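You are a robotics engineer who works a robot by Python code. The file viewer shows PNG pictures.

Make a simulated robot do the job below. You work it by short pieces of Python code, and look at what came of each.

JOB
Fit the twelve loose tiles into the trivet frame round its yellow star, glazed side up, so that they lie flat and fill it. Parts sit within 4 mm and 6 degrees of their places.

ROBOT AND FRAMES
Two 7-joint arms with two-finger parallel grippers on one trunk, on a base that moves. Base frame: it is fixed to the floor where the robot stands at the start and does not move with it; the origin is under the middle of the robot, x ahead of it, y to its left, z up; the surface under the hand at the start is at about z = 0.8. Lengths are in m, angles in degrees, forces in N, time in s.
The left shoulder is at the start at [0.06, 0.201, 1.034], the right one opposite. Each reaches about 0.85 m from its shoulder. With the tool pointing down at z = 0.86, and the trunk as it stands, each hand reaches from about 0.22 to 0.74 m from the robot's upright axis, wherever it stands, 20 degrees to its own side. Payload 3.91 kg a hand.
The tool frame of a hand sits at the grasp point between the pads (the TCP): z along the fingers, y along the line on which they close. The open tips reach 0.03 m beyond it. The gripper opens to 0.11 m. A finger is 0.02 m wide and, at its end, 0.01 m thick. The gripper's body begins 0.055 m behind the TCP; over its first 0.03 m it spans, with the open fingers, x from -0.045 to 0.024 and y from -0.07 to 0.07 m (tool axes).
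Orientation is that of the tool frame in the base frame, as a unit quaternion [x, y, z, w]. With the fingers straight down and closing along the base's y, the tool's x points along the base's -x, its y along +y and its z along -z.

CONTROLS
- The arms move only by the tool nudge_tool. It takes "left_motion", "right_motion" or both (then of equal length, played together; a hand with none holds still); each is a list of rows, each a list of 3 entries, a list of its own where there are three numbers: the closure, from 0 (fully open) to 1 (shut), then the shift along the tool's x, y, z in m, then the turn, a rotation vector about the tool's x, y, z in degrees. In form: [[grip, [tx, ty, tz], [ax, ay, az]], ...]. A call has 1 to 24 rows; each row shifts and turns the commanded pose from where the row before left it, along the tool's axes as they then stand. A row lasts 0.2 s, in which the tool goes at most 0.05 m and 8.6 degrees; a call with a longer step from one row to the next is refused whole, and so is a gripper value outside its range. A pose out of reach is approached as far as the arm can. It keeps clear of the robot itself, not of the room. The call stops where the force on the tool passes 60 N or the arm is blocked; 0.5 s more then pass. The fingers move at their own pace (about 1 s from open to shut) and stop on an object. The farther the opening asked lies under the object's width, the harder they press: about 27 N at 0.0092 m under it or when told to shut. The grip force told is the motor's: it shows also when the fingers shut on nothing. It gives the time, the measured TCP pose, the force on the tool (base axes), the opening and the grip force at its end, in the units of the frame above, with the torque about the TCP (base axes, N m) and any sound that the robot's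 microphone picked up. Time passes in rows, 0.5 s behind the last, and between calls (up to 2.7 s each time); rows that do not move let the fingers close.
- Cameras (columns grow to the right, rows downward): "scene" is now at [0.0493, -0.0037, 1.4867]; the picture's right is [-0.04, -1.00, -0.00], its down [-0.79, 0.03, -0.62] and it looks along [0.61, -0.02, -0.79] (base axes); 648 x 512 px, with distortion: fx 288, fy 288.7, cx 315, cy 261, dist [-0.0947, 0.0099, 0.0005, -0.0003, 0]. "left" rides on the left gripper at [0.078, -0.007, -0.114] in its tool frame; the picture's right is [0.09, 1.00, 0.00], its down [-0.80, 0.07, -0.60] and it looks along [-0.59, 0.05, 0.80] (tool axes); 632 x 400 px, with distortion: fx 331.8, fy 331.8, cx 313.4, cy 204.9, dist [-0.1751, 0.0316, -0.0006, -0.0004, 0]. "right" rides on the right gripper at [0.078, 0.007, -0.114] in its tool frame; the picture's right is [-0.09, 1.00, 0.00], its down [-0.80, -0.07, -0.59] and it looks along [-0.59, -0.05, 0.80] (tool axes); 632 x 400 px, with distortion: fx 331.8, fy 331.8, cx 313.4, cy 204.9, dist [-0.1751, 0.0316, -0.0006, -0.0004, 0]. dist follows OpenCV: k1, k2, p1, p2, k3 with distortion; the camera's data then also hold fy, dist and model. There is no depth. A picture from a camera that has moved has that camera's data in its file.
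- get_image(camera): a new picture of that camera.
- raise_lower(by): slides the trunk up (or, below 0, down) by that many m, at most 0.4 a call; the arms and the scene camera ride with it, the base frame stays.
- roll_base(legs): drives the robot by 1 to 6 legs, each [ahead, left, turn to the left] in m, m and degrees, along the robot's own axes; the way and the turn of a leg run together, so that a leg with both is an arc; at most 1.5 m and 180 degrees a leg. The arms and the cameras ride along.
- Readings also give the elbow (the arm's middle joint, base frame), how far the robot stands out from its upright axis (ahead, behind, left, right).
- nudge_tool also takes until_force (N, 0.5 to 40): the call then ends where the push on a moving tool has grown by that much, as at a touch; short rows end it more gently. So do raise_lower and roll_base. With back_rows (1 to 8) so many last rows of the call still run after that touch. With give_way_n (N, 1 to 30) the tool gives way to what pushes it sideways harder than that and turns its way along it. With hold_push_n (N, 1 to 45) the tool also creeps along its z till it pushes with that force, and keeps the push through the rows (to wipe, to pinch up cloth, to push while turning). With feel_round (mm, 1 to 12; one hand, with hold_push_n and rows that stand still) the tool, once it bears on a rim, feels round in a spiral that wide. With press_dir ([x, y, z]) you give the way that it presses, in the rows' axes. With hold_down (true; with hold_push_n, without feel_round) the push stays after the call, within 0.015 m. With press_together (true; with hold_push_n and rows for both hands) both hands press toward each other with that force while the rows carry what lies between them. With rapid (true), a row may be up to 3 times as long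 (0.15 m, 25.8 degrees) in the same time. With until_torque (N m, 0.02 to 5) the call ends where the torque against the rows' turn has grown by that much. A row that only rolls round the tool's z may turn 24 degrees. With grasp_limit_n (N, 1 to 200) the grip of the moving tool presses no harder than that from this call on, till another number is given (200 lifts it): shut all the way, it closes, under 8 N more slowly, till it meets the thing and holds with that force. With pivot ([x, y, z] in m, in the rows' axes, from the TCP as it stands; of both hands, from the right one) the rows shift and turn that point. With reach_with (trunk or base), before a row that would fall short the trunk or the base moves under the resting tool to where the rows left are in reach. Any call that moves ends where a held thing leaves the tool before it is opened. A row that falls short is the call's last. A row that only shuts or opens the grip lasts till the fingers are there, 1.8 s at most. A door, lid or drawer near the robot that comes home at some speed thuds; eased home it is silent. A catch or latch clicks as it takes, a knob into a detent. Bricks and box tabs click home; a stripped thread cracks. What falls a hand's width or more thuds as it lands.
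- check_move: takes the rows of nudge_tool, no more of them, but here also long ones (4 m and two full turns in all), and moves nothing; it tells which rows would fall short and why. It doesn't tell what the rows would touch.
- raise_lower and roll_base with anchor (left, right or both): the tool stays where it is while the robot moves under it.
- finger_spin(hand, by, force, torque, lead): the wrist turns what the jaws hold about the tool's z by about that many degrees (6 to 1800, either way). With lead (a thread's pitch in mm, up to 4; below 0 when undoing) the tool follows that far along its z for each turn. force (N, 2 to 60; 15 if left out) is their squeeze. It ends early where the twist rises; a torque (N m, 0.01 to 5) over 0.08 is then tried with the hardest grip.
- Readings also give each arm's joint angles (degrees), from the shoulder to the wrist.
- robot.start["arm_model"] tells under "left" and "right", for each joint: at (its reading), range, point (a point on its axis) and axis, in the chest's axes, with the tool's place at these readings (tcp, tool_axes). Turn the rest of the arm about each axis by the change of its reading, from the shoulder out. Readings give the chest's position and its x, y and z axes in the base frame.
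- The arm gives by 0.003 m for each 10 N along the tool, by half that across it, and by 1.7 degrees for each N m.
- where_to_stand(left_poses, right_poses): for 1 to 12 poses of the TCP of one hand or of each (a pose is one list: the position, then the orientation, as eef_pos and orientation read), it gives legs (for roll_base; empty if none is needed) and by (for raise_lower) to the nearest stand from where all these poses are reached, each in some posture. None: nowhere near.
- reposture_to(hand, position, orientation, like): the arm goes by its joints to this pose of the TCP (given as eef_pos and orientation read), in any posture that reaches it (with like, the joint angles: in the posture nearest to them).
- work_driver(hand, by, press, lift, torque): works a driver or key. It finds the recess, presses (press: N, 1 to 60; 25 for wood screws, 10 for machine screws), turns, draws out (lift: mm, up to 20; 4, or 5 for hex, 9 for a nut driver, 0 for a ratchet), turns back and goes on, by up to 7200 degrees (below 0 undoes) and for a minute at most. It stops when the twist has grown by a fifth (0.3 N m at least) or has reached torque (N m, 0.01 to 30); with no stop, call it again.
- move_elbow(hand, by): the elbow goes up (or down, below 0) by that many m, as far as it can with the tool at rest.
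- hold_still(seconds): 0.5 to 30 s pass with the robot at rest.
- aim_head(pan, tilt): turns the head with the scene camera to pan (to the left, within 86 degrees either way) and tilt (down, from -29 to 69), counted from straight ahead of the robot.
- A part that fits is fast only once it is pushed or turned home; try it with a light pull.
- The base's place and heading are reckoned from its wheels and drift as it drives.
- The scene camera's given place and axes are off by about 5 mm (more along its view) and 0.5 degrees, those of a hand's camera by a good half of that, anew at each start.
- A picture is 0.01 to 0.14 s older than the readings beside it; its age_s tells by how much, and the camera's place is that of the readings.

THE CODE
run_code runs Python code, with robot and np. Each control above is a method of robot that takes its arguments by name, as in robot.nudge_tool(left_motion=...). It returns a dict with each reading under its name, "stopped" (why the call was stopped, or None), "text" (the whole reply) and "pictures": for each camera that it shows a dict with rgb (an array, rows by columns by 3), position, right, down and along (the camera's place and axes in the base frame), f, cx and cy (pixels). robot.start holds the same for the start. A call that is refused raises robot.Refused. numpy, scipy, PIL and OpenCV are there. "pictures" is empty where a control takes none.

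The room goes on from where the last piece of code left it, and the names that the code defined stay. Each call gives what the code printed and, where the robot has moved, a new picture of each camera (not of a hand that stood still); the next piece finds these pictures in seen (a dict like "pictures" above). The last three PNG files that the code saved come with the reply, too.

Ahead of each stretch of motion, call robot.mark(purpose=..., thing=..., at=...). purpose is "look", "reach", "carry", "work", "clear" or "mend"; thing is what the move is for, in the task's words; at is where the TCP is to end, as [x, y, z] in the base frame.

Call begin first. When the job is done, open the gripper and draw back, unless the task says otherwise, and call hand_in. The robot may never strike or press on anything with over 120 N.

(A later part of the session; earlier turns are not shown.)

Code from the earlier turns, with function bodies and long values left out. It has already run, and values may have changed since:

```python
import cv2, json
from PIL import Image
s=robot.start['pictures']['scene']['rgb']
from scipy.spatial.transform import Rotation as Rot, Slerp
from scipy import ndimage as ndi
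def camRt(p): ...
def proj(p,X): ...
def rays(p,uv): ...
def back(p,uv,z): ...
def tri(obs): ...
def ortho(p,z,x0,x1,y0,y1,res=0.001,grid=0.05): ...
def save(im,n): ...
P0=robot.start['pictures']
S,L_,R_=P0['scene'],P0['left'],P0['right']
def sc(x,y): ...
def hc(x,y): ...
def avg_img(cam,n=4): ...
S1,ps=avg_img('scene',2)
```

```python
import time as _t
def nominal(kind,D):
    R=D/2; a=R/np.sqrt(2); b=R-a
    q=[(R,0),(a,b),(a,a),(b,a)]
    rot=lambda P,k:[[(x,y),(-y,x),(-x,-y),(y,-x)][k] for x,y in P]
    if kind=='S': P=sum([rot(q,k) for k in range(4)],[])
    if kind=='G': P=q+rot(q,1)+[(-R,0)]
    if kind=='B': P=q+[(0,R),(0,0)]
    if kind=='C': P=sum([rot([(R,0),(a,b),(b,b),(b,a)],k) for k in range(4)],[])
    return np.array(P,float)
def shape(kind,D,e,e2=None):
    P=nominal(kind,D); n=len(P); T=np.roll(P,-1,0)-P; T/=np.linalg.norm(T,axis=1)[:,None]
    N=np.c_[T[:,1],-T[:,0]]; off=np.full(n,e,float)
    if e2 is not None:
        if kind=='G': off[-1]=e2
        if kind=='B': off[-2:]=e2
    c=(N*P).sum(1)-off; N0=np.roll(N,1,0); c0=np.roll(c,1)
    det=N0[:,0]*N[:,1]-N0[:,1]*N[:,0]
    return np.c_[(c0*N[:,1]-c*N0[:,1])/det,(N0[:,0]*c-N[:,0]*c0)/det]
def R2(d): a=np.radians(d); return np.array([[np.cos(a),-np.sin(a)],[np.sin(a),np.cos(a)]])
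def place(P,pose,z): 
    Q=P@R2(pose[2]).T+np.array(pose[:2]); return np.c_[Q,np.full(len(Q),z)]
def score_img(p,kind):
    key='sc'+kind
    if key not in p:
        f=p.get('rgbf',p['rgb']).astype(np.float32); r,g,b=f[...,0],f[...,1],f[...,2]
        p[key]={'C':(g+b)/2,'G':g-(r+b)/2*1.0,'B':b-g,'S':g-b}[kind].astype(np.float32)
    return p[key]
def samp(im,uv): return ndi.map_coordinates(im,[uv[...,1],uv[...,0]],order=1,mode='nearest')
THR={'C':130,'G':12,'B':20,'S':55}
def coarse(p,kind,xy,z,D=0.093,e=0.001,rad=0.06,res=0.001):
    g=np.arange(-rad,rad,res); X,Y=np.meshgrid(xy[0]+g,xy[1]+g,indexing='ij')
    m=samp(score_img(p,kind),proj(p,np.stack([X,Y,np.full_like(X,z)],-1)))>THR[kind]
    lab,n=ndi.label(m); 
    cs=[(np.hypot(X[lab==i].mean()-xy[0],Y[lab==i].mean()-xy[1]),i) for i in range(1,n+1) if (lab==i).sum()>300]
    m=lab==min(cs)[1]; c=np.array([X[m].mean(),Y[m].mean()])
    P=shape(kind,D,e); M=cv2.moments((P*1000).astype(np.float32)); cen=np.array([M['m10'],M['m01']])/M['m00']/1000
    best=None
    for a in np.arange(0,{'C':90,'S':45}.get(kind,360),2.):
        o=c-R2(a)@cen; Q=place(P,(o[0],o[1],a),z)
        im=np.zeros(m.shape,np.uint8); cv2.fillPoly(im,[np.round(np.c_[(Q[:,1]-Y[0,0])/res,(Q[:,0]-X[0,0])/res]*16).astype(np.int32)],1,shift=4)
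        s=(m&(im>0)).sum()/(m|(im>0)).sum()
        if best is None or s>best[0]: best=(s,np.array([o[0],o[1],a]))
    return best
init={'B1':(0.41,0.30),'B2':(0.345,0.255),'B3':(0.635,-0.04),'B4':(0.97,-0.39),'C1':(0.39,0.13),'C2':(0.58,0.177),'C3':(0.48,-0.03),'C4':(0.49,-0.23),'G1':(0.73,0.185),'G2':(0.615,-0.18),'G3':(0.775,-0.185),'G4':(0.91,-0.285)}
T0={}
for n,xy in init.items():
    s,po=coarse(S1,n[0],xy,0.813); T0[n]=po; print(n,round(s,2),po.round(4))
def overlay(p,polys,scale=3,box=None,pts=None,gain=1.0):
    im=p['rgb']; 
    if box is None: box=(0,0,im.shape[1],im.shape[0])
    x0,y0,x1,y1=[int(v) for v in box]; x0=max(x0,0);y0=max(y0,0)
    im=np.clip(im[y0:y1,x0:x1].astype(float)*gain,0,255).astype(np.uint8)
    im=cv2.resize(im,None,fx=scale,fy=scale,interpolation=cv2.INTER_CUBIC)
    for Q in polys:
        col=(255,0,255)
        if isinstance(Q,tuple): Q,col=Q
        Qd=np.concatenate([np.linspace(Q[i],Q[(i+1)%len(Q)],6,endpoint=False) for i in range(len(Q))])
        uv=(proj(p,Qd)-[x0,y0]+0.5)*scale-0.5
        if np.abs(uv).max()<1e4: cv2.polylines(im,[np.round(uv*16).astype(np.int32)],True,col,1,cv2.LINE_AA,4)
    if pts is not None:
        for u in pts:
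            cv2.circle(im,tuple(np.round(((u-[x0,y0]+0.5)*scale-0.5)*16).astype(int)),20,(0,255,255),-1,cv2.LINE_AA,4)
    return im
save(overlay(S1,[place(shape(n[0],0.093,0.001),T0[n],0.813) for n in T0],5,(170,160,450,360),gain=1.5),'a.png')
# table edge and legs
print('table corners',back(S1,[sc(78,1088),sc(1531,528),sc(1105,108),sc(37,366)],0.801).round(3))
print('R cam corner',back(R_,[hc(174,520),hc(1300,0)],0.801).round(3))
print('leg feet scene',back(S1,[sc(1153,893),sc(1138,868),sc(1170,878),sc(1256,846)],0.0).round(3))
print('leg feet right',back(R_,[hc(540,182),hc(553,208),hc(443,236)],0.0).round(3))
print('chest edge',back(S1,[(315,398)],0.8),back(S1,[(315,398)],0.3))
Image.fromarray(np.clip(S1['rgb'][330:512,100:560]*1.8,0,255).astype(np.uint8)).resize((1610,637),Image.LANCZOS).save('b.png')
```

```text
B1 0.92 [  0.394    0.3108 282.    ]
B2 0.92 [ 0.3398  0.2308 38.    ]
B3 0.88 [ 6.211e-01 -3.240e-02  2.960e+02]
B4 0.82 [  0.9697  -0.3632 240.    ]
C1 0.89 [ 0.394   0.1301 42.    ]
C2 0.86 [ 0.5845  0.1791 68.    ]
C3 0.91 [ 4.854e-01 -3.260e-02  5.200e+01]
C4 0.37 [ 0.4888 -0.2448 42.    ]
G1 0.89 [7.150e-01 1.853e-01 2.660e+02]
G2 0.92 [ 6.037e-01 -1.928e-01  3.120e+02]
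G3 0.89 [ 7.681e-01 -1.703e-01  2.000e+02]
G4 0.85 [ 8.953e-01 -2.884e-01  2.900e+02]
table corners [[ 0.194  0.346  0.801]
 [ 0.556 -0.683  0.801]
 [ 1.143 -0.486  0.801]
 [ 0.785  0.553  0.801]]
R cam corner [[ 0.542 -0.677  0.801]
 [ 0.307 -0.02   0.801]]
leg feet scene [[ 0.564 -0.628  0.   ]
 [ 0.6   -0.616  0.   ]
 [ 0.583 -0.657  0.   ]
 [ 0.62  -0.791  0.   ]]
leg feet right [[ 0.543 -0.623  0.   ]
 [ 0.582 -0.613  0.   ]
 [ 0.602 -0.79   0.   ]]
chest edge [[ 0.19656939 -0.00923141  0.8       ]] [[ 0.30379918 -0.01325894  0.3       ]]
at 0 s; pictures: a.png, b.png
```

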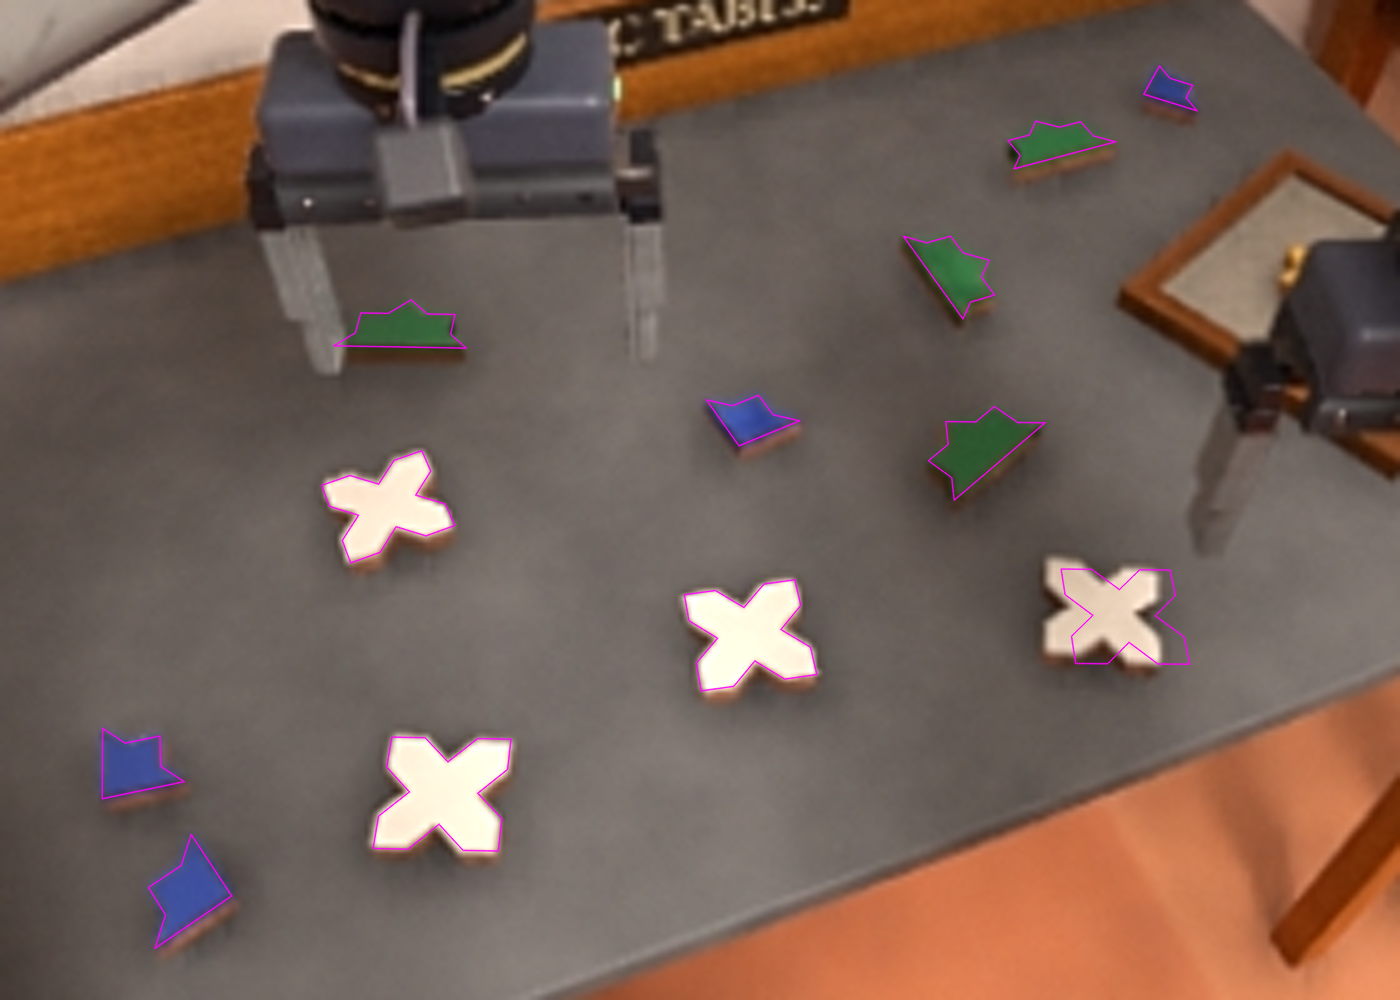

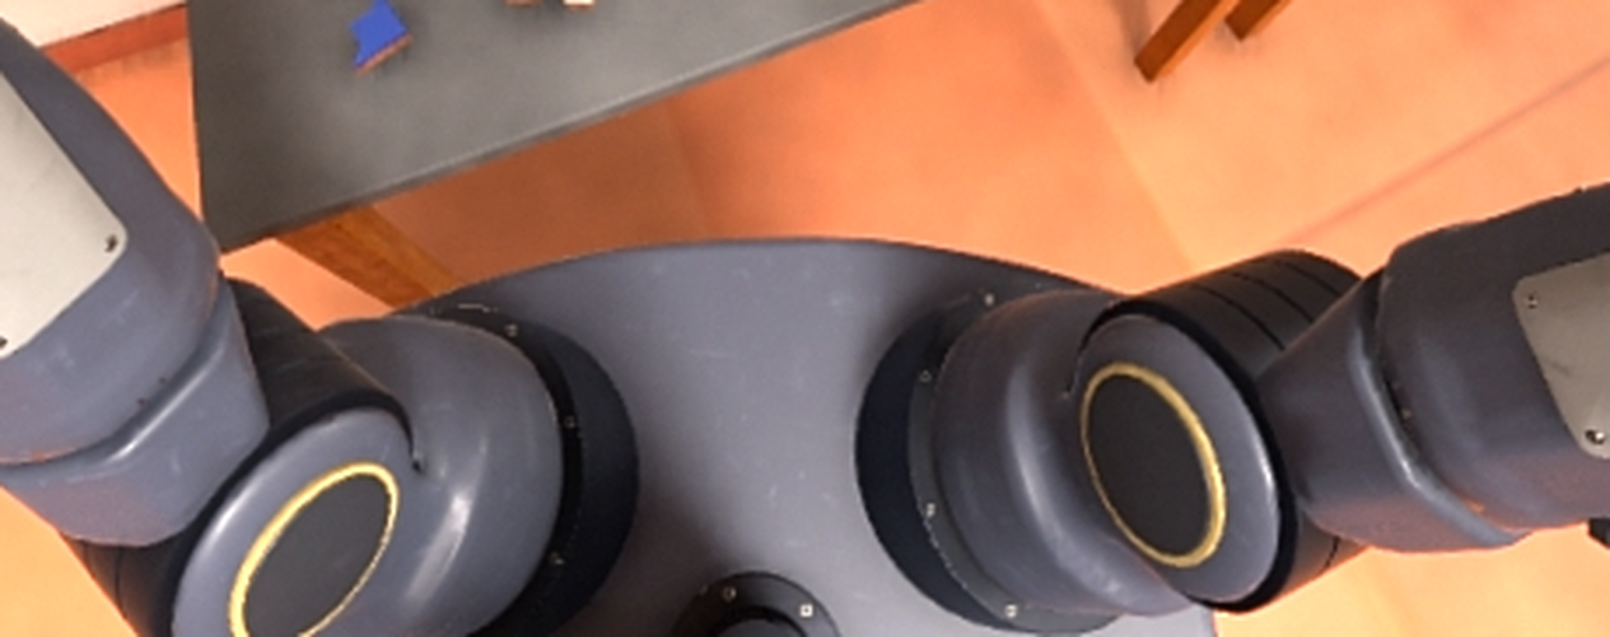

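```python
THR['C']=105
T0['C4']=coarse(S1,'C',init['C4'],0.813)[1]; print(T0['C4'])
th=np.radians(16.4); V=np.array([[np.sin(th)/th,-(1-np.cos(th))/th],[(1-np.cos(th))/th,np.sin(th)/th]])
goal=R2(19.4)@np.array([0.073,-0.40]); al=np.linalg.solve(V,goal); print(goal,al)
pe=goal+R2(16.4)@np.array([0.3631,-0.2596])
robot.mark(purpose='reach',thing='loose tiles and trivet frame',at=[float(pe[0]),float(pe[1]),1.08])
r=robot.roll_base(legs=[[float(al[0]),float(al[1]),16.4]]); print(r['text']); last=r
```

```text
[ 0.49238569 -0.23407521 34.        ]
[ 0.20171971 -0.3530413 ] [ 0.14981437 -0.37949714]
time: 2.8
left_eef_pos: [0.5986, -0.1575, 1.1126]
left_orientation: [-0.143, 0.99, 0.001, -0.001]
left_wrist_force: [0.1, 1.1, 1.0]
left_ft_torque: [0.02, -0.01, 0.02]
left_opening: 0.1101
left_grasp_force: 0.1
left_joint angles: [-30.1, 23.7, -0.3, 82.2, -17.3, 84.7, 33.0]
left_elbow: [0.2995, -0.066, 1.3458]
right_eef_pos: [0.6193, -0.4978, 1.0795]
right_orientation: [-0.143, 0.99, 0.0, 0.0]
right_wrist_force: [0.2, -0.1, -0.3]
right_ft_torque: [0.01, 0.01, 0.0]
right_opening: 0.1101
right_grasp_force: 0.0
right_joint angles: [-11.5, 0.3, -5.3, 104.9, -20.3, 77.8, 11.0]
right_elbow: [0.3448, -0.6388, 1.3504]
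trunk travel left (down, up): [-0.478, 0.112]
robot x, y, heading: [0.1976, -0.3485, 16.3]
stands out: [0.491, 0.287, 0.316, 0.384]
chest position: [0.1993, -0.3521, 1.0334]
chest axes: [[0.9595, 0.2817, -0.0015], [-0.2817, 0.9595, 0.0006], [0.0016, -0.0002, 1.0]]
head pan, tilt: [-2.2, 51.9]
at 3 s; pictures: scene, right, left
```

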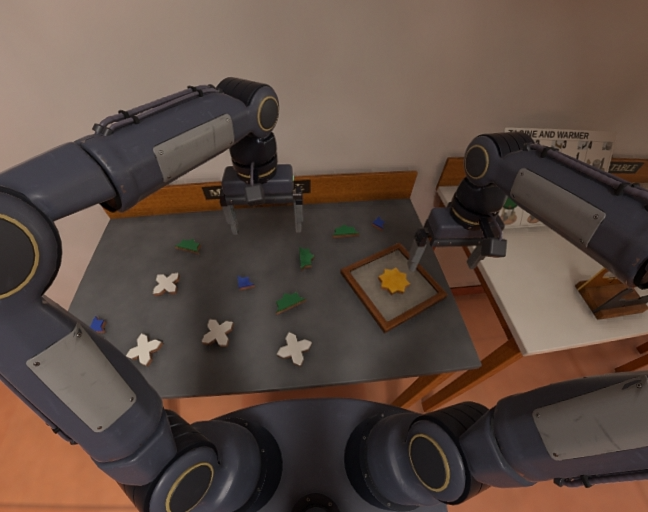

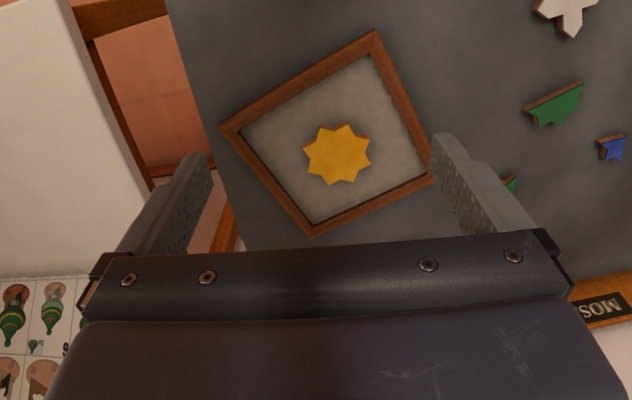

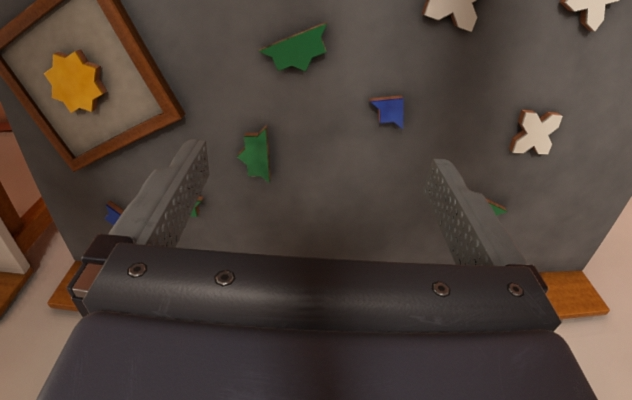

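```python
VIEWS=[]
def pose_of(r,h): return np.array(r[h+'_eef_pos'],float),Rot.from_quat(r[h+'_orientation']).as_matrix()
def addview(p,cam,r,stand,tag=''):
    p=dict(p); p['cam']=cam; p['stand']=stand; p['tag']=tag; p['id']=len(VIEWS)
    if cam!='scene':
        p['tp'],p['tR']=pose_of(r,cam); p['open']=r[cam+'_opening']
    p['r']={k:v for k,v in r.items() if k not in('pictures','arm_model')}
    VIEWS.append(p); return p
for c in('scene','left','right'): addview(P0[c],c,robot.start,0,'start')
STAND=1
def snap(cam,tag='',n=3):
    p,_=avg_img(cam,n); return addview(p,cam,last,STAND,tag)
vs,vl,vr=snap('scene'),snap('left'),snap('right')
print(vs['read'])
for v in VIEWS:
    if v['cam']!='scene':
        R,t=camRt(v); print(v['cam'],(v['tR'].T@(t-v['tp'])).round(4),(R@v['tR']).round(4).tolist())
save(np.hstack([ortho(v,0.817,0.55,0.92,-0.64,-0.28,0.0006) for v in (vs,vl,vr)]),'a.png')
def tool2w(v,X): return np.asarray(X)@v['tR'].T+v['tp']
ims=[]
for v in (vl,vr):
    pol=[]
    for s in(-1,1):
        y=s*v['open']/2
        pol.append(tool2w(v,[(0.01,y,0.03),(-0.01,y,0.03),(-0.01,y,-0.03),(0.01,y,-0.03)]))
        pol.append(tool2w(v,[(0.01,y,0.03),(0.01,y+s*0.01,0.03),(0.01,y+s*0.01,-0.03),(0.01,y,-0.03)]))
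    ims.append(np.hstack([overlay(v,pol,6,(110,120,240,240),gain=1.6),overlay(v,pol,6,(405,120,535,240),gain=1.6)]))
save(ims[0],'b.png'); save(ims[1],'c.png')
```

```text
{'stopped': None, 'text': 'taken', 'taken': ''}
left [ 0.0791 -0.0063 -0.1139] [[0.0865, 0.9962, -0.0029], [-0.8005, 0.0678, -0.5954], [-0.593, 0.0538, 0.8034]]
right [ 0.0787  0.0084 -0.1131] [[-0.0894, 0.996, -0.001], [-0.8015, -0.0726, -0.5936], [-0.5913, -0.0523, 0.8048]]
left [ 0.0774 -0.0053 -0.1132] [[0.0855, 0.9963, 0.0014], [-0.8015, 0.0696, -0.5939], [-0.5918, 0.0497, 0.8045]]
right [ 0.0786  0.0059 -0.114 ] [[-0.0904, 0.9959, -0.001], [-0.8022, -0.0734, -0.5926], [-0.5902, -0.0528, 0.8055]]
at 3 s; pictures: a.png, b.png, c.png
```

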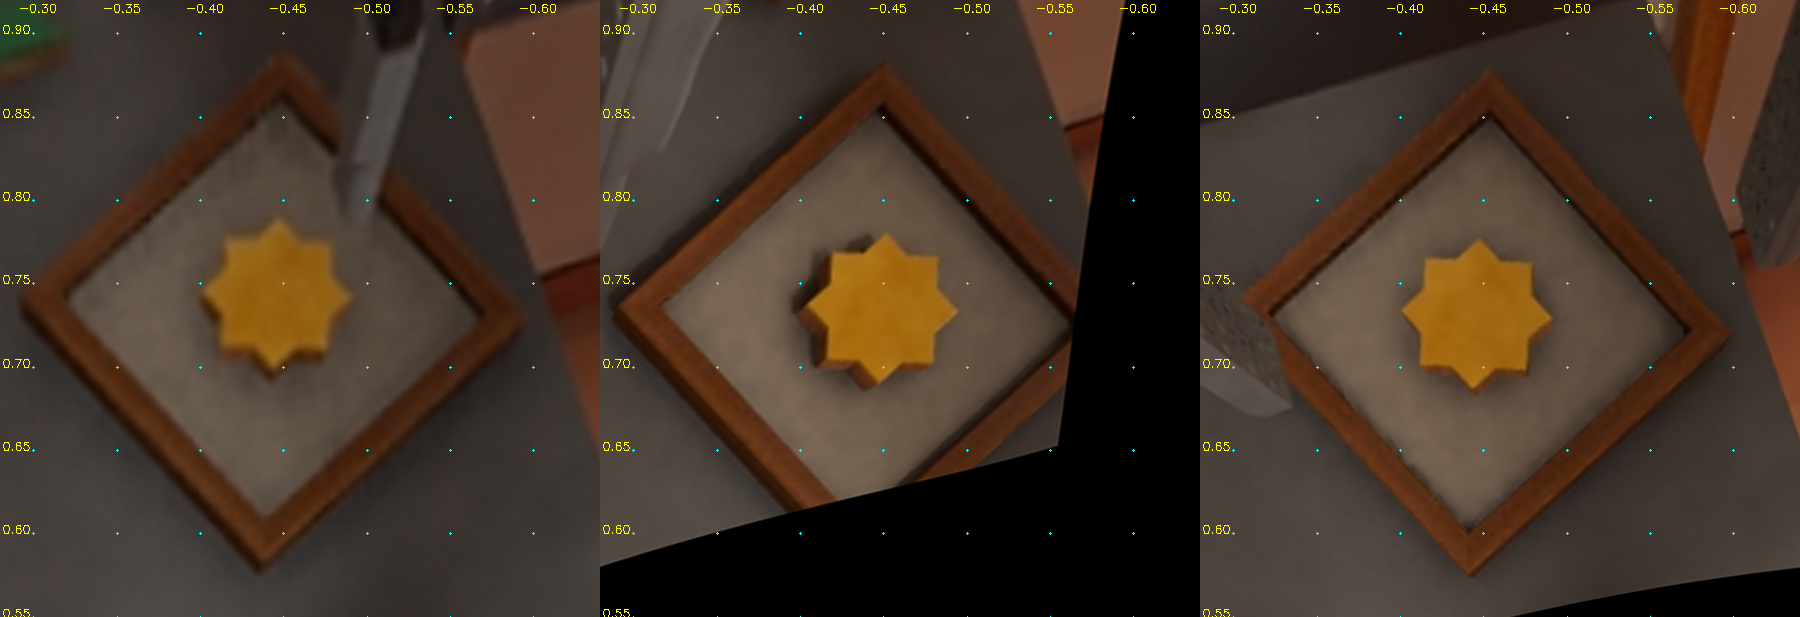

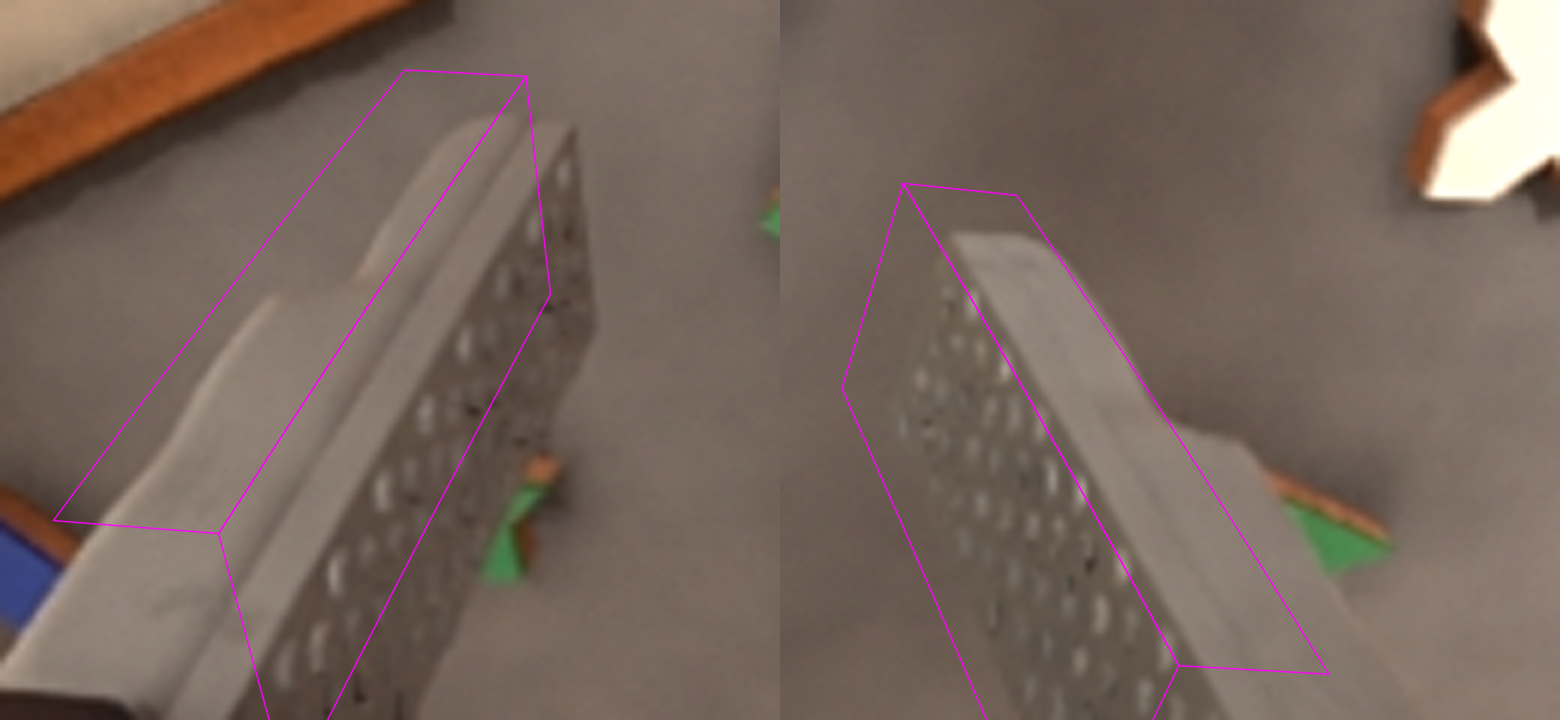

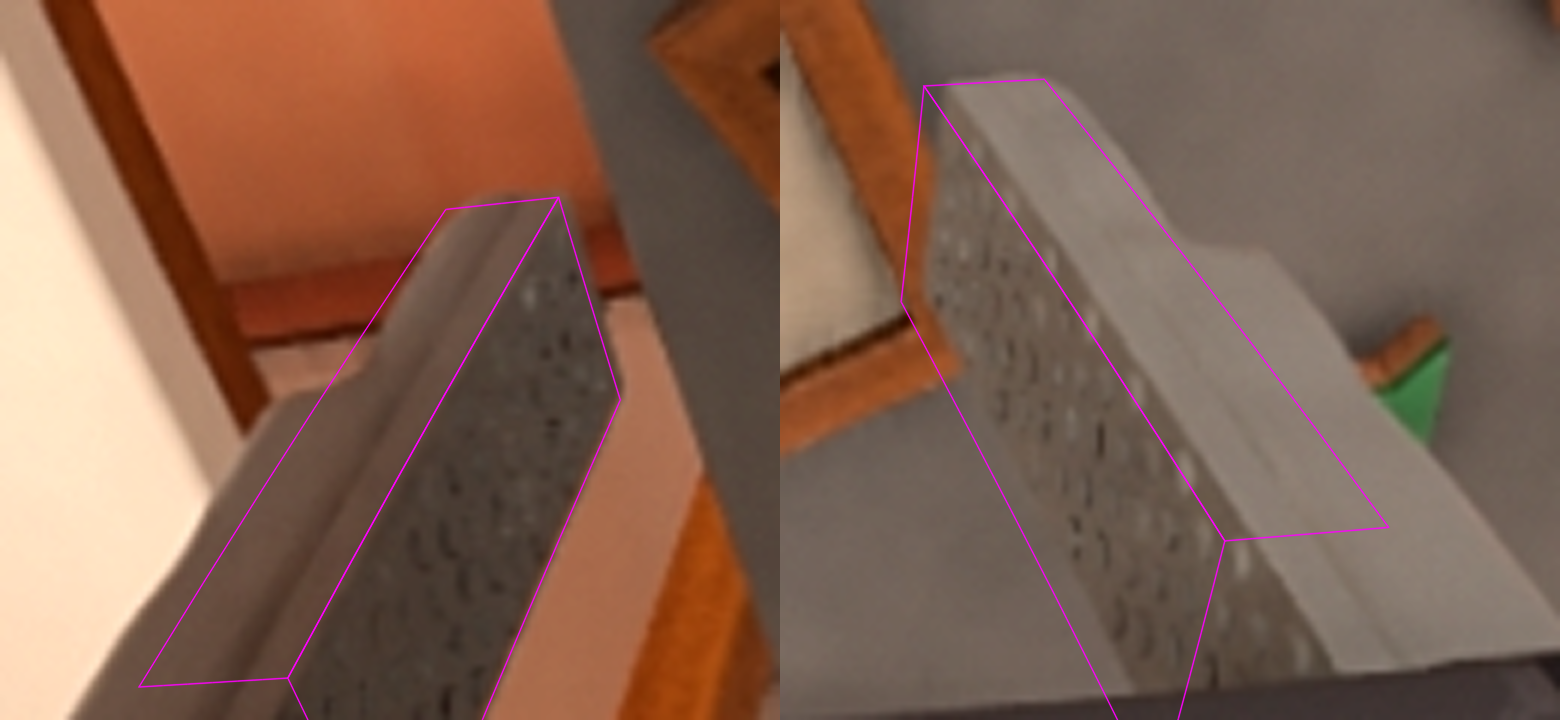

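```python
np.set_printoptions(suppress=True,linewidth=200)
for v in VIEWS: print(v['cam'],v['position'],v['right'],v['down'],v['along'],v.get('tp'))
for c in seen: print(c,seen[c]['position'],seen[c]['right'],seen[c]['down'])
for k in(0,3):
    s,l,r_=VIEWS[k:k+3]; Rs,ts=camRt(s)
    for v in(l,r_):
        R,t=camRt(v); print(v['cam'],'cam in scene',(Rs@(t-ts)).round(4),Rot.from_matrix(Rs@R.T).as_rotvec(degrees=True).round(2),' tcp in scene',(Rs@(v['tp']-ts)).round(4),Rot.from_matrix(Rs@v['tR']).as_rotvec(degrees=True).round(2))
    print('cam dist',np.linalg.norm(l['position']-r_['position']),'tcp dist',np.linalg.norm(l['tp']-r_['tp']))
r=robot.check_move(right_motion=[[0,[0,0,0.1],[0,0,0]]]); print({k:v for k,v in r.items()})
```

```text
scene [ 0.0493 -0.0037  1.4867] [-0.0389 -0.9992 -0.0004] [-0.7877  0.0309 -0.6153] [ 0.6148 -0.0237 -0.7883] None
left [0.3605 0.0678 1.2263] [-0.0865  0.9962  0.0011] [0.8017 0.069  0.5937] [ 0.5914  0.0522 -0.8047] [0.4394 0.0739 1.1122]
right [ 0.2846 -0.2514  1.1931] [0.0874 0.9962 0.0008] [ 0.8028 -0.071   0.592 ] [ 0.5898 -0.0511 -0.806 ] [ 0.3631 -0.2596  1.0798]
scene [ 0.2467 -0.3412  1.4867] [ 0.2441 -0.9697 -0.0005] [-0.7646 -0.1921 -0.6152] [ 0.5965  0.1506 -0.7884] None
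left [ 0.5261 -0.1847  1.2259] [-0.364   0.9314  0.001 ] [0.7504 0.2926 0.5927] [ 0.5517  0.2165 -0.8054] [ 0.5986 -0.1575  1.1126]
right [ 0.5423 -0.5144  1.1935] [-0.1952  0.9808  0.001 ] [0.7901 0.1566 0.5926] [ 0.581   0.1164 -0.8055] [ 0.6193 -0.4978  1.0795]
scene [ 0.2467 -0.3412  1.4867] [ 0.2441 -0.9697 -0.0005] [-0.7646 -0.1921 -0.6152]
right [ 0.5423 -0.5144  1.1935] [-0.1952  0.9808  0.001 ] [0.7901 0.1566 0.5926]
left [ 0.5261 -0.1847  1.2259] [-0.364   0.9314  0.001 ] [0.7504 0.2926 0.5927]
left cam in scene [-0.0835 -0.0827  0.3949] [ -6.67   2.37 174.15]  tcp in scene [-0.0926 -0.0745  0.5332] [-30.12  29.18  84.2 ]
right cam in scene [ 0.2385 -0.0124  0.382 ] [  -2.58   -2.59 -177.73]  tcp in scene [ 0.2436 -0.0047  0.5197] [-30.24  29.06  84.13]
cam dist 0.32977521131825543 tcp dist 0.3436476393051464
left cam in scene [-0.0834 -0.0833  0.3958] [ -6.67   2.47 174.12]  tcp in scene [-0.092  -0.0742  0.5325] [-30.31  28.97  84.2 ]
right cam in scene [ 0.2403 -0.0124  0.3814] [  -2.66   -2.52 -177.66]  tcp in scene [ 0.243  -0.0043  0.5197] [-30.13  28.98  84.18]
cam dist 0.33168402132149805 tcp dist 0.3425320276996007
{'stopped': None, 'text': 'every row is in reach', 'every row is in reach': '', 'pictures': {}}
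at 3 s; pictures: scene
```

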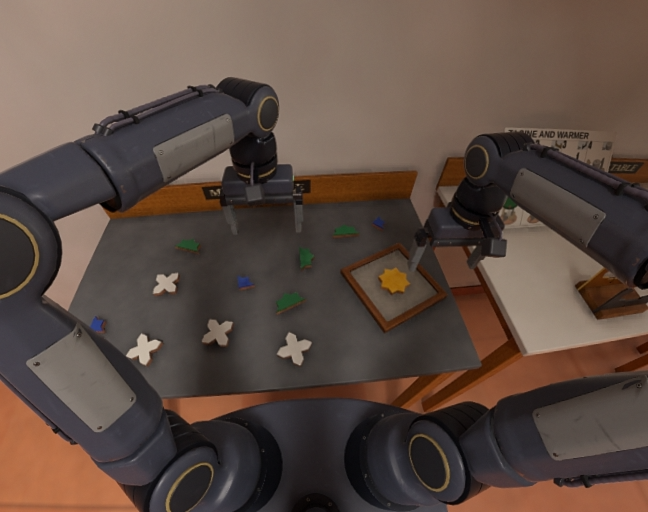

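```python
PAR={}; PRI={}
def setp(k,v,sig=None,mu=None):
    PAR[k]=np.atleast_1d(np.array(v,float))
    if sig is not None: PRI[k]=(PAR[k].copy() if mu is None else np.atleast_1d(np.array(mu,float)),np.broadcast_to(np.array(sig,float),PAR[k].shape).copy())
def rv(d): return cv2.Rodrigues(np.radians(np.asarray(d,float)))[0]
NOM={}
def update_nom():
    for h in('left','right'):
        V=[v for v in VIEWS if v['cam']==h]
        t=np.mean([v['tR'].T@(camRt(v)[1]-v['tp']) for v in V]+[np.array([0.078,-0.007 if h=='left' else 0.007,-0.114])],0)
        R=Rot.from_matrix([camRt(v)[0]@v['tR'] for v in V]).mean().as_matrix(); NOM[h]=(R,t)
        for v in V:
            Rc,tc=camRt(v); R1=Rc.T@R
            Rm=Rot.from_matrix([R1,v['tR']]).mean([0.7,0.3]).as_matrix()
            v['mR']=Rm; v['mp']=0.45*(tc-Rm@t)+0.55*v['tp']
update_nom()
for h in('left','right'): setp('he'+h,np.zeros(6),[.003]*3+[.35]*3)
setp('hescene',np.zeros(6),[.005,.005,.008]+[.5]*3)
setp('st0',np.zeros(3),[.01,.01,1.]); setp('st1',np.zeros(3),[1e-6,1e-6,1e-4])
setp('geo',[0.093,0.001,0.001],[.005,.002,.002]); setp('zt',0.812,.01); setp('zs',0.82,.01)
for c in('scene','left','right'):
    for k in 'CGBS': setp('bias'+c+k,0,0.15)
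for n in T0: setp(n,T0[n]-[0.005,0,0],[.02,.02,10])
setp('S',[0.735,-0.447,42.],[.02,.02,10])
def stand_T(s):
    a=PAR['st%d'%s]; R=rv([0,0,a[2]]); c=np.array([0.7,-0.4,0]); return R,c-R@c+np.array([a[0],a[1],0])
def tool_est(v):
    d=PAR['v%d'%v['id']]; Rs,ts=stand_T(v['stand'])
    return Rs@(v['mp']+d[:3])+ts, Rs@rv(d[3:])@v['mR']
def cam_in_tool(h):
    R,t=NOM[h]; a=PAR['he'+h]; return rv(a[3:])@R, t+R.T@a[:3]
def cam_est(v):
    if v['cam']=='scene':
        if 'Rt' not in v: v['Rt']=camRt(v)
        R,t=v['Rt']; a=PAR['hescene']; d=PAR['v%d'%v['id']]; Rs,ts=stand_T(v['stand'])
        return rv(a[3:])@R@rv(d[3:]).T@Rs.T, Rs@(t+R.T@a[:3]+d[:3])+ts
    p,Rt=tool_est(v); R,t=cam_in_tool(v['cam']); return R@Rt.T,p+Rt@t
def withcam(v,R,t):
    q=dict(v); q['right'],q['down'],q['along']=R; q['position']=t; return q
def E(v): return withcam(v,*cam_est(v))
def ET(v): return withcam(v,*cam_in_tool(v['cam']))
def initview(v):
    if 'v%d'%v['id'] not in PAR: setp('v%d'%v['id'],np.zeros(6),([.0004]*3+[.06]*3) if v['cam']!='scene' else [.0006]*3+[.06]*3)
for v in VIEWS: initview(v)
def undist(p,uv):
    K=np.array([[p['f'],0,p['cx']],[0,p['fy'],p['cy']],[0,0,1]])
    n=cv2.undistortPointsIter(np.asarray(uv,float).reshape(-1,1,2),K,np.array(p['dist'],float),None,None,(3,60,1e-10)).reshape(-1,2); return np.c_[n,np.ones(len(n))]
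def handmask(v,dil=5):
    m=np.zeros(v['rgb'].shape[:2],np.uint8)
    if v['cam']!='scene':
        q=ET(v)
        for s in(-1,1):
            y=v['open']/2
            for (z0,t0,z1,t1) in[(0.03,0.010,0.003,0.011),(0.005,0.016,-0.055,0.02)]:
                X=[(x,s*(y+dy),z) for x in(-0.01,0.01) for z,t in((z0,t0),(z1,t1)) for dy in(0,t)]
                cv2.fillConvexPoly(m,cv2.convexHull(np.round(proj(q,X)).astype(np.int32)),1)
        B=[(60,300),(92,232),(135,234),(135,243),(480,264),(532,264),(570,330),(640,400),(0,400)] if v['cam']=='left' else [(70,305),(100,250),(140,254),(330,243),(500,229),(546,226),(580,285),(640,400),(0,400)]
        cv2.fillPoly(m,[np.array(B,np.int32)],1)
    m[0]=m[-1]=1; m[:,0]=m[:,-1]=1
    return ndi.distance_transform_edt(m==0)<=dil
def edgepts(v,q,Q,kind,w=4.0,mask=None,step=2.5,cm=3.0,half=2.5):
    im=score_img(v,kind); n=len(Q); out=[]
    nz=np.cross(Q-Q.mean(0),np.roll(Q,-1,0)-Q.mean(0)).sum(0); nz/=np.linalg.norm(nz)
    ss=np.arange(-w-half-0.25,w+half+0.26,0.25); hh=int(half/0.25)
    for i in range(n):
        A,B=Q[i],Q[(i+1)%n]; L=np.linalg.norm(np.diff(proj(q,[A,B]),axis=0))
        if L<3.5 or L>600: continue
        m=min(cm/L,0.45); k=int(min(14,max(1,(L-2*cm)/step+1)))
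        ts=np.linspace(m,1-m,k) if k>1 else np.array([0.5])
        T=(B-A)/np.linalg.norm(B-A); N=np.cross(T,nz); X=A+ts[:,None]*(B-A)
        u=proj(q,X); tu=proj(q,X+T*1e-4)-u; tu/=np.linalg.norm(tu,axis=1)[:,None]
        nu=np.c_[tu[:,1],-tu[:,0]]; sc_=((proj(q,X+N*1e-4)-u)*nu).sum(1)/1e-4; nu*=np.sign(sc_)[:,None]; sc_=np.abs(sc_)
        for j in range(k):
            x,y=np.round(u[j]).astype(int)
            if not(0<=x<im.shape[1] and 0<=y<im.shape[0]) or (mask is not None and mask[y,x]): continue
            U=u[j]+ss[:,None]*nu[j]
            pr=(samp(im,U)+samp(im,U+tu[j]*0.8)+samp(im,U-tu[j]*0.8))/3
            g=-ndi.gaussian_filter1d(pr,2.5,order=1); g[:hh+1]=0; g[-hh-1:]=0
            c=int(np.argmax(g*(1-0.3*(ss/(w+half))**2)))
            if c<=hh+1 or c>=len(ss)-hh-2: continue
            hi=pr[c-hh:c-hh+3].mean(); lo=pr[c:c+hh+1].min()*0.5+0.5*pr[c+int(np.argmin(pr[c:c+hh+1]))-1:c+int(np.argmin(pr[c:c+hh+1]))+2].mean()
            if hi<HI[kind] or hi-lo<CON[kind]: continue
            mid=(hi+lo)/2; seg=pr[c-hh:c+hh+1]; ii=np.where((seg[:-1]>=mid)&(seg[1:]<mid))[0]
            if len(ii)==0: continue
            i0=ii[np.argmin(abs(ii-hh))]; s=ss[c-hh+i0]+0.25*(seg[i0]-mid)/(seg[i0]-seg[i0+1])
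            out.append((i,*(u[j]+s*nu[j]),sc_[j],s))
    return np.array(out).reshape(-1,5)
HI={'C':95,'G':12,'B':22,'S':50}; CON={'C':25,'G':11,'B':18,'S':35}
_NC={}
def lines(kind):
    if kind not in _NC:
        P=nominal(kind,1.0); T=np.roll(P,-1,0)-P; T/=np.linalg.norm(T,axis=1)[:,None]; N=np.c_[T[:,1],-T[:,0]]
        fl=np.zeros(len(P),bool)
        if kind=='G': fl[-1]=True
        if kind=='B': fl[-2:]=True
        _NC[kind]=(N,(N*P).sum(1),fl)
    N,c,fl=_NC[kind]; D,e,e2=PAR['geo']; return N,c*D-np.where(fl,e2,e)
def SH(kind): return shape(kind,*PAR['geo'])
def zkey(n): return 'zs' if (n=='S' or n.endswith('p')) else 'zt'
def poly(n): return place(SH(n[0]),PAR[n],PAR[zkey(n)][0])
OBS={}
def vkeys(v): return ['v%d'%v['id'],'he'+v['cam'],'st%d'%v['stand']]
def observe(v,n,w=3.0,minpts=10,mask=None):
    if 'mask' not in v: v['mask']=handmask(v)
    q=E(v); Q=poly(n); R,t=cam_est(v); Y=(Q.mean(0)-t)@R.T
    OBS.pop((v['id'],n),None)
    if Y[2]<0.05 or np.hypot(Y[0],Y[1])/Y[2]>1.4: return 0
    e=edgepts(v,q,Q,n[0],w,v['mask'] if mask is None else mask)
    if len(e)<minpts: return 0
    d=undist(v,e[:,1:3]); idx=e[:,0].astype(int); s=e[:,3]; zk=zkey(n); bk='bias'+v['cam']+n[0]
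    def f():
        R,t=cam_est(v); D=d@R; X=t[:2]+D[:,:2]*((PAR[zk][0]-t[2])/D[:,2])[:,None]
        po=PAR[n]; X=(X-po[:2])@R2(po[2]); N,c=lines(n[0])
        return ((X*N[idx]).sum(1)-c[idx])*s-PAR[bk][0]
    OBS[(v['id'],n)]=dict(f=f,keys=vkeys(v)+[n,zk,'geo',bk],sig=0.45,rob=0.5,uv=e[:,1:3],idx=idx,s=s); return len(e)
def solve(it=4,free=None,blocks=None,robmul=1.0):
    global COV,IDX
    keys=list(PAR) if free is None else list(free); IDX={}; n=0
    for k in keys: IDX[k]=np.arange(n,n+len(PAR[k])); n+=len(PAR[k])
    for _ in range(it):
        H=np.eye(n)*1e-6; g=np.zeros(n)
        for k in keys:
            if k in PRI: i=IDX[k]; mu,s=PRI[k]; H[i,i]+=1/s**2; g[i]+=(PAR[k]-mu)/s**2
        for ok in (OBS if blocks is None else blocks):
            o=OBS[ok]; ks=[k for k in o['keys'] if k in IDX]
            if not ks: continue
            r=o['f'](); J=[]
            for k in ks:
                for j in range(len(PAR[k])):
                    PAR[k][j]+=1e-6; J.append((o['f']()-r)/1e-6); PAR[k][j]-=1e-6
            J=np.array(J).T; w=1/(1+(r/(o['rob']*robmul))**2)/o['sig']**2; i=np.concatenate([IDX[k] for k in ks])
            H[np.ix_(i,i)]+=J.T@(J*w[:,None]); g[i]+=J.T@(w*r)
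        dx=-np.linalg.solve(H,g)
        for k in keys: PAR[k]+=dx[IDX[k]]
    COV=np.linalg.inv(H)
def sd(k): return np.sqrt(np.diag(COV)[IDX[k]])
def show(*ks):
    for k in ks: print(k,PAR[k].round(5),'+-',sd(k).round(5) if k in IDX else '')
setp('tip',[0.03,0.01],[.0005,.0003])
def fingerobs(h,uv,op,tag):
    v=[v for v in VIEWS if v['cam']==h][0]; uv=np.array(uv)
    def f():
        z,x=PAR['tip']; return (proj(ET(v),[(x,-op/2,z),(-x,-op/2,z),(x,op/2,z),(-x,op/2,z)])-uv).ravel()
    OBS[(h,tag)]=dict(f=f,keys=['he'+h,'tip'],sig=0.4,rob=3)
fingerobs('left',[(205.6,140.3),(209.25,175.75),(433.1,158.4),(423.4,191.25)],0.1101,'open')
fingerobs('right',[(203.9,151.25),(213.75,184.9),(432.4,132.6),(428.6,169.25)],0.1101,'open')
solve(4,robmul=5)
LOOSE=list(T0)
for w,rm in((7,6),(5,3),(3,1),(2,1)):
    for v in VIEWS:
        for n in LOOSE+['S']: observe(v,n,w if v['cam']!='scene' else min(w,4))
    solve(3,robmul=rm)
show('heleft','heright','hescene','st0','geo','zt','zs','tip','S',*LOOSE)
print({k:round(float(PAR[k][0]),2) for k in PAR if k.startswith('bias')})
print({k:(len(o['f']()),round(float(np.median(abs(o['f']()))),2)) for k,o in OBS.items()})
def vis(v,names,scale=2.5,box=None,gain=1.4,extra=[]):
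    pts=[o['uv'] for k,o in OBS.items() if k[0]==v['id'] and 'uv' in o]
    return overlay(E(v),[poly(n) for n in names]+extra,scale,box,np.concatenate(pts) if pts else None,gain)
save(vis(vl,LOOSE+['S']),'a.png'); save(vis(vr,LOOSE+['S']),'b.png')
```

```text
heleft [-0.00364 -0.00402  0.00072  0.17217  0.05544  0.09094] +- [0.00025 0.00038 0.00048 0.07842 0.07439 0.06118]
heright [-0.00237 -0.00065  0.00171  0.36219  0.03369  0.03893] +- [0.00024 0.00038 0.00048 0.0815  0.0716  0.06099]
hescene [-0.0009   0.00127  0.00152  0.37957 -0.28548 -0.01608] +- [0.00132 0.00143 0.00101 0.10441 0.09992 0.07633]
st0 [-0.0027   0.00367  0.26535] +- [0.00073 0.00067 0.05793]
geo [0.09013 0.00044 0.00013] +- [0.00032 0.00011 0.00018]
zt [0.81205] +- [0.0009]
zs [0.82422] +- [0.00099]
tip [0.02987 0.00988] +- [0.00048 0.00008]
S [ 0.73055 -0.44803 42.31122] +- [0.00068 0.00041 0.16993]
B1 [  0.38268   0.30765 282.72945] +- [0.00096 0.00123 0.41556]
B2 [ 0.32871  0.22979 38.11085] +- [0.00135 0.00122 1.61872]
B3 [  0.6079   -0.03371 298.22744] +- [0.00062 0.00066 0.37154]
B4 [  0.9647   -0.36319 240.     ] +- [0.02   0.02   9.9995]
C1 [ 0.38231  0.12953 39.98294] +- [0.00075 0.0009  0.20107]
C2 [ 0.57063  0.17764 66.04411] +- [0.00076 0.00099 0.19654]
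C3 [ 0.47343 -0.03259 52.91469] +- [0.00055 0.00065 0.15591]
C4 [ 0.48158 -0.23197 34.09611] +- [0.00046 0.00046 0.15935]
G1 [  0.69951   0.18432 267.97776] +- [0.00096 0.00111 0.50276]
G2 [  0.59119  -0.19126 312.41107] +- [0.00051 0.00045 0.1606 ]
G3 [  0.75361  -0.16923 200.3716 ] +- [0.00075 0.00053 0.28991]
G4 [  0.87866  -0.28543 289.52288] +- [0.00119 0.00103 1.25682]
{'biassceneC': 0.12, 'biassceneG': 0.06, 'biassceneB': 0.11, 'biassceneS': 0.05, 'biasleftC': 0.09, 'biasleftG': -0.03, 'biasleftB': 0.07, 'biasleftS': 0.12, 'biasrightC': 0.15, 'biasrightG': 0.25, 'biasrightB': 0.22, 'biasrightS': 0.11}
{('left', 'open'): (8, 0.13), ('right', 'open'): (8, 0.19), (0, 'B1'): (13, 0.1), (0, 'B2'): (14, 0.09), (0, 'B3'): (10, 0.14), (0, 'C1'): (16, 0.04), (0, 'C2'): (16, 0.04), (0, 'C3'): (16, 0.08), (0, 'C4'): (16, 0.06), (0, 'G1'): (14, 0.15), (0, 'G2'): (16, 0.19), (0, 'G3'): (14, 0.13), (0, 'G4'): (12, 0.07), (1, 'B1'): (37, 0.13), (1, 'B3'): (23, 0.15), (1, 'C1'): (43, 0.09), (1, 'C2'): (46, 0.06), (1, 'C3'): (64, 0.07), (1, 'C4'): (50, 0.09), (1, 'G1'): (27, 0.27), (1, 'G2'): (28, 0.16), (1, 'S'): (16, 0.15), (2, 'C1'): (35, 0.22), (2, 'C2'): (30, 0.16), (2, 'C3'): (41, 0.08), (2, 'C4'): (57, 0.06), (2, 'G2'): (30, 0.18), (3, 'B1'): (13, 0.16), (3, 'B3'): (12, 0.08), (3, 'C1'): (16, 0.07), (3, 'C2'): (16, 0.04), (3, 'C3'): (14, 0.13), (3, 'C4'): (16, 0.06), (3, 'G1'): (16, 0.17), (3, 'G2'): (19, 0.11), (3, 'G3'): (15, 0.11), (3, 'G4'): (17, 0.11), (3, 'S'): (16, 0.05), (4, 'B3'): (36, 0.09), (4, 'C1'): (20, 0.07), (4, 'C2'): (40, 0.11), (4, 'C3'): (27, 0.09), (4, 'G2'): (47, 0.13), (4, 'G3'): (38, 0.17), (4, 'S'): (51, 0.11), (5, 'B3'): (22, 0.09), (5, 'C4'): (29, 0.13), (5, 'G2'): (39, 0.07), (5, 'S'): (60, 0.09)}
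at 3 s; pictures: a.png, b.png
```

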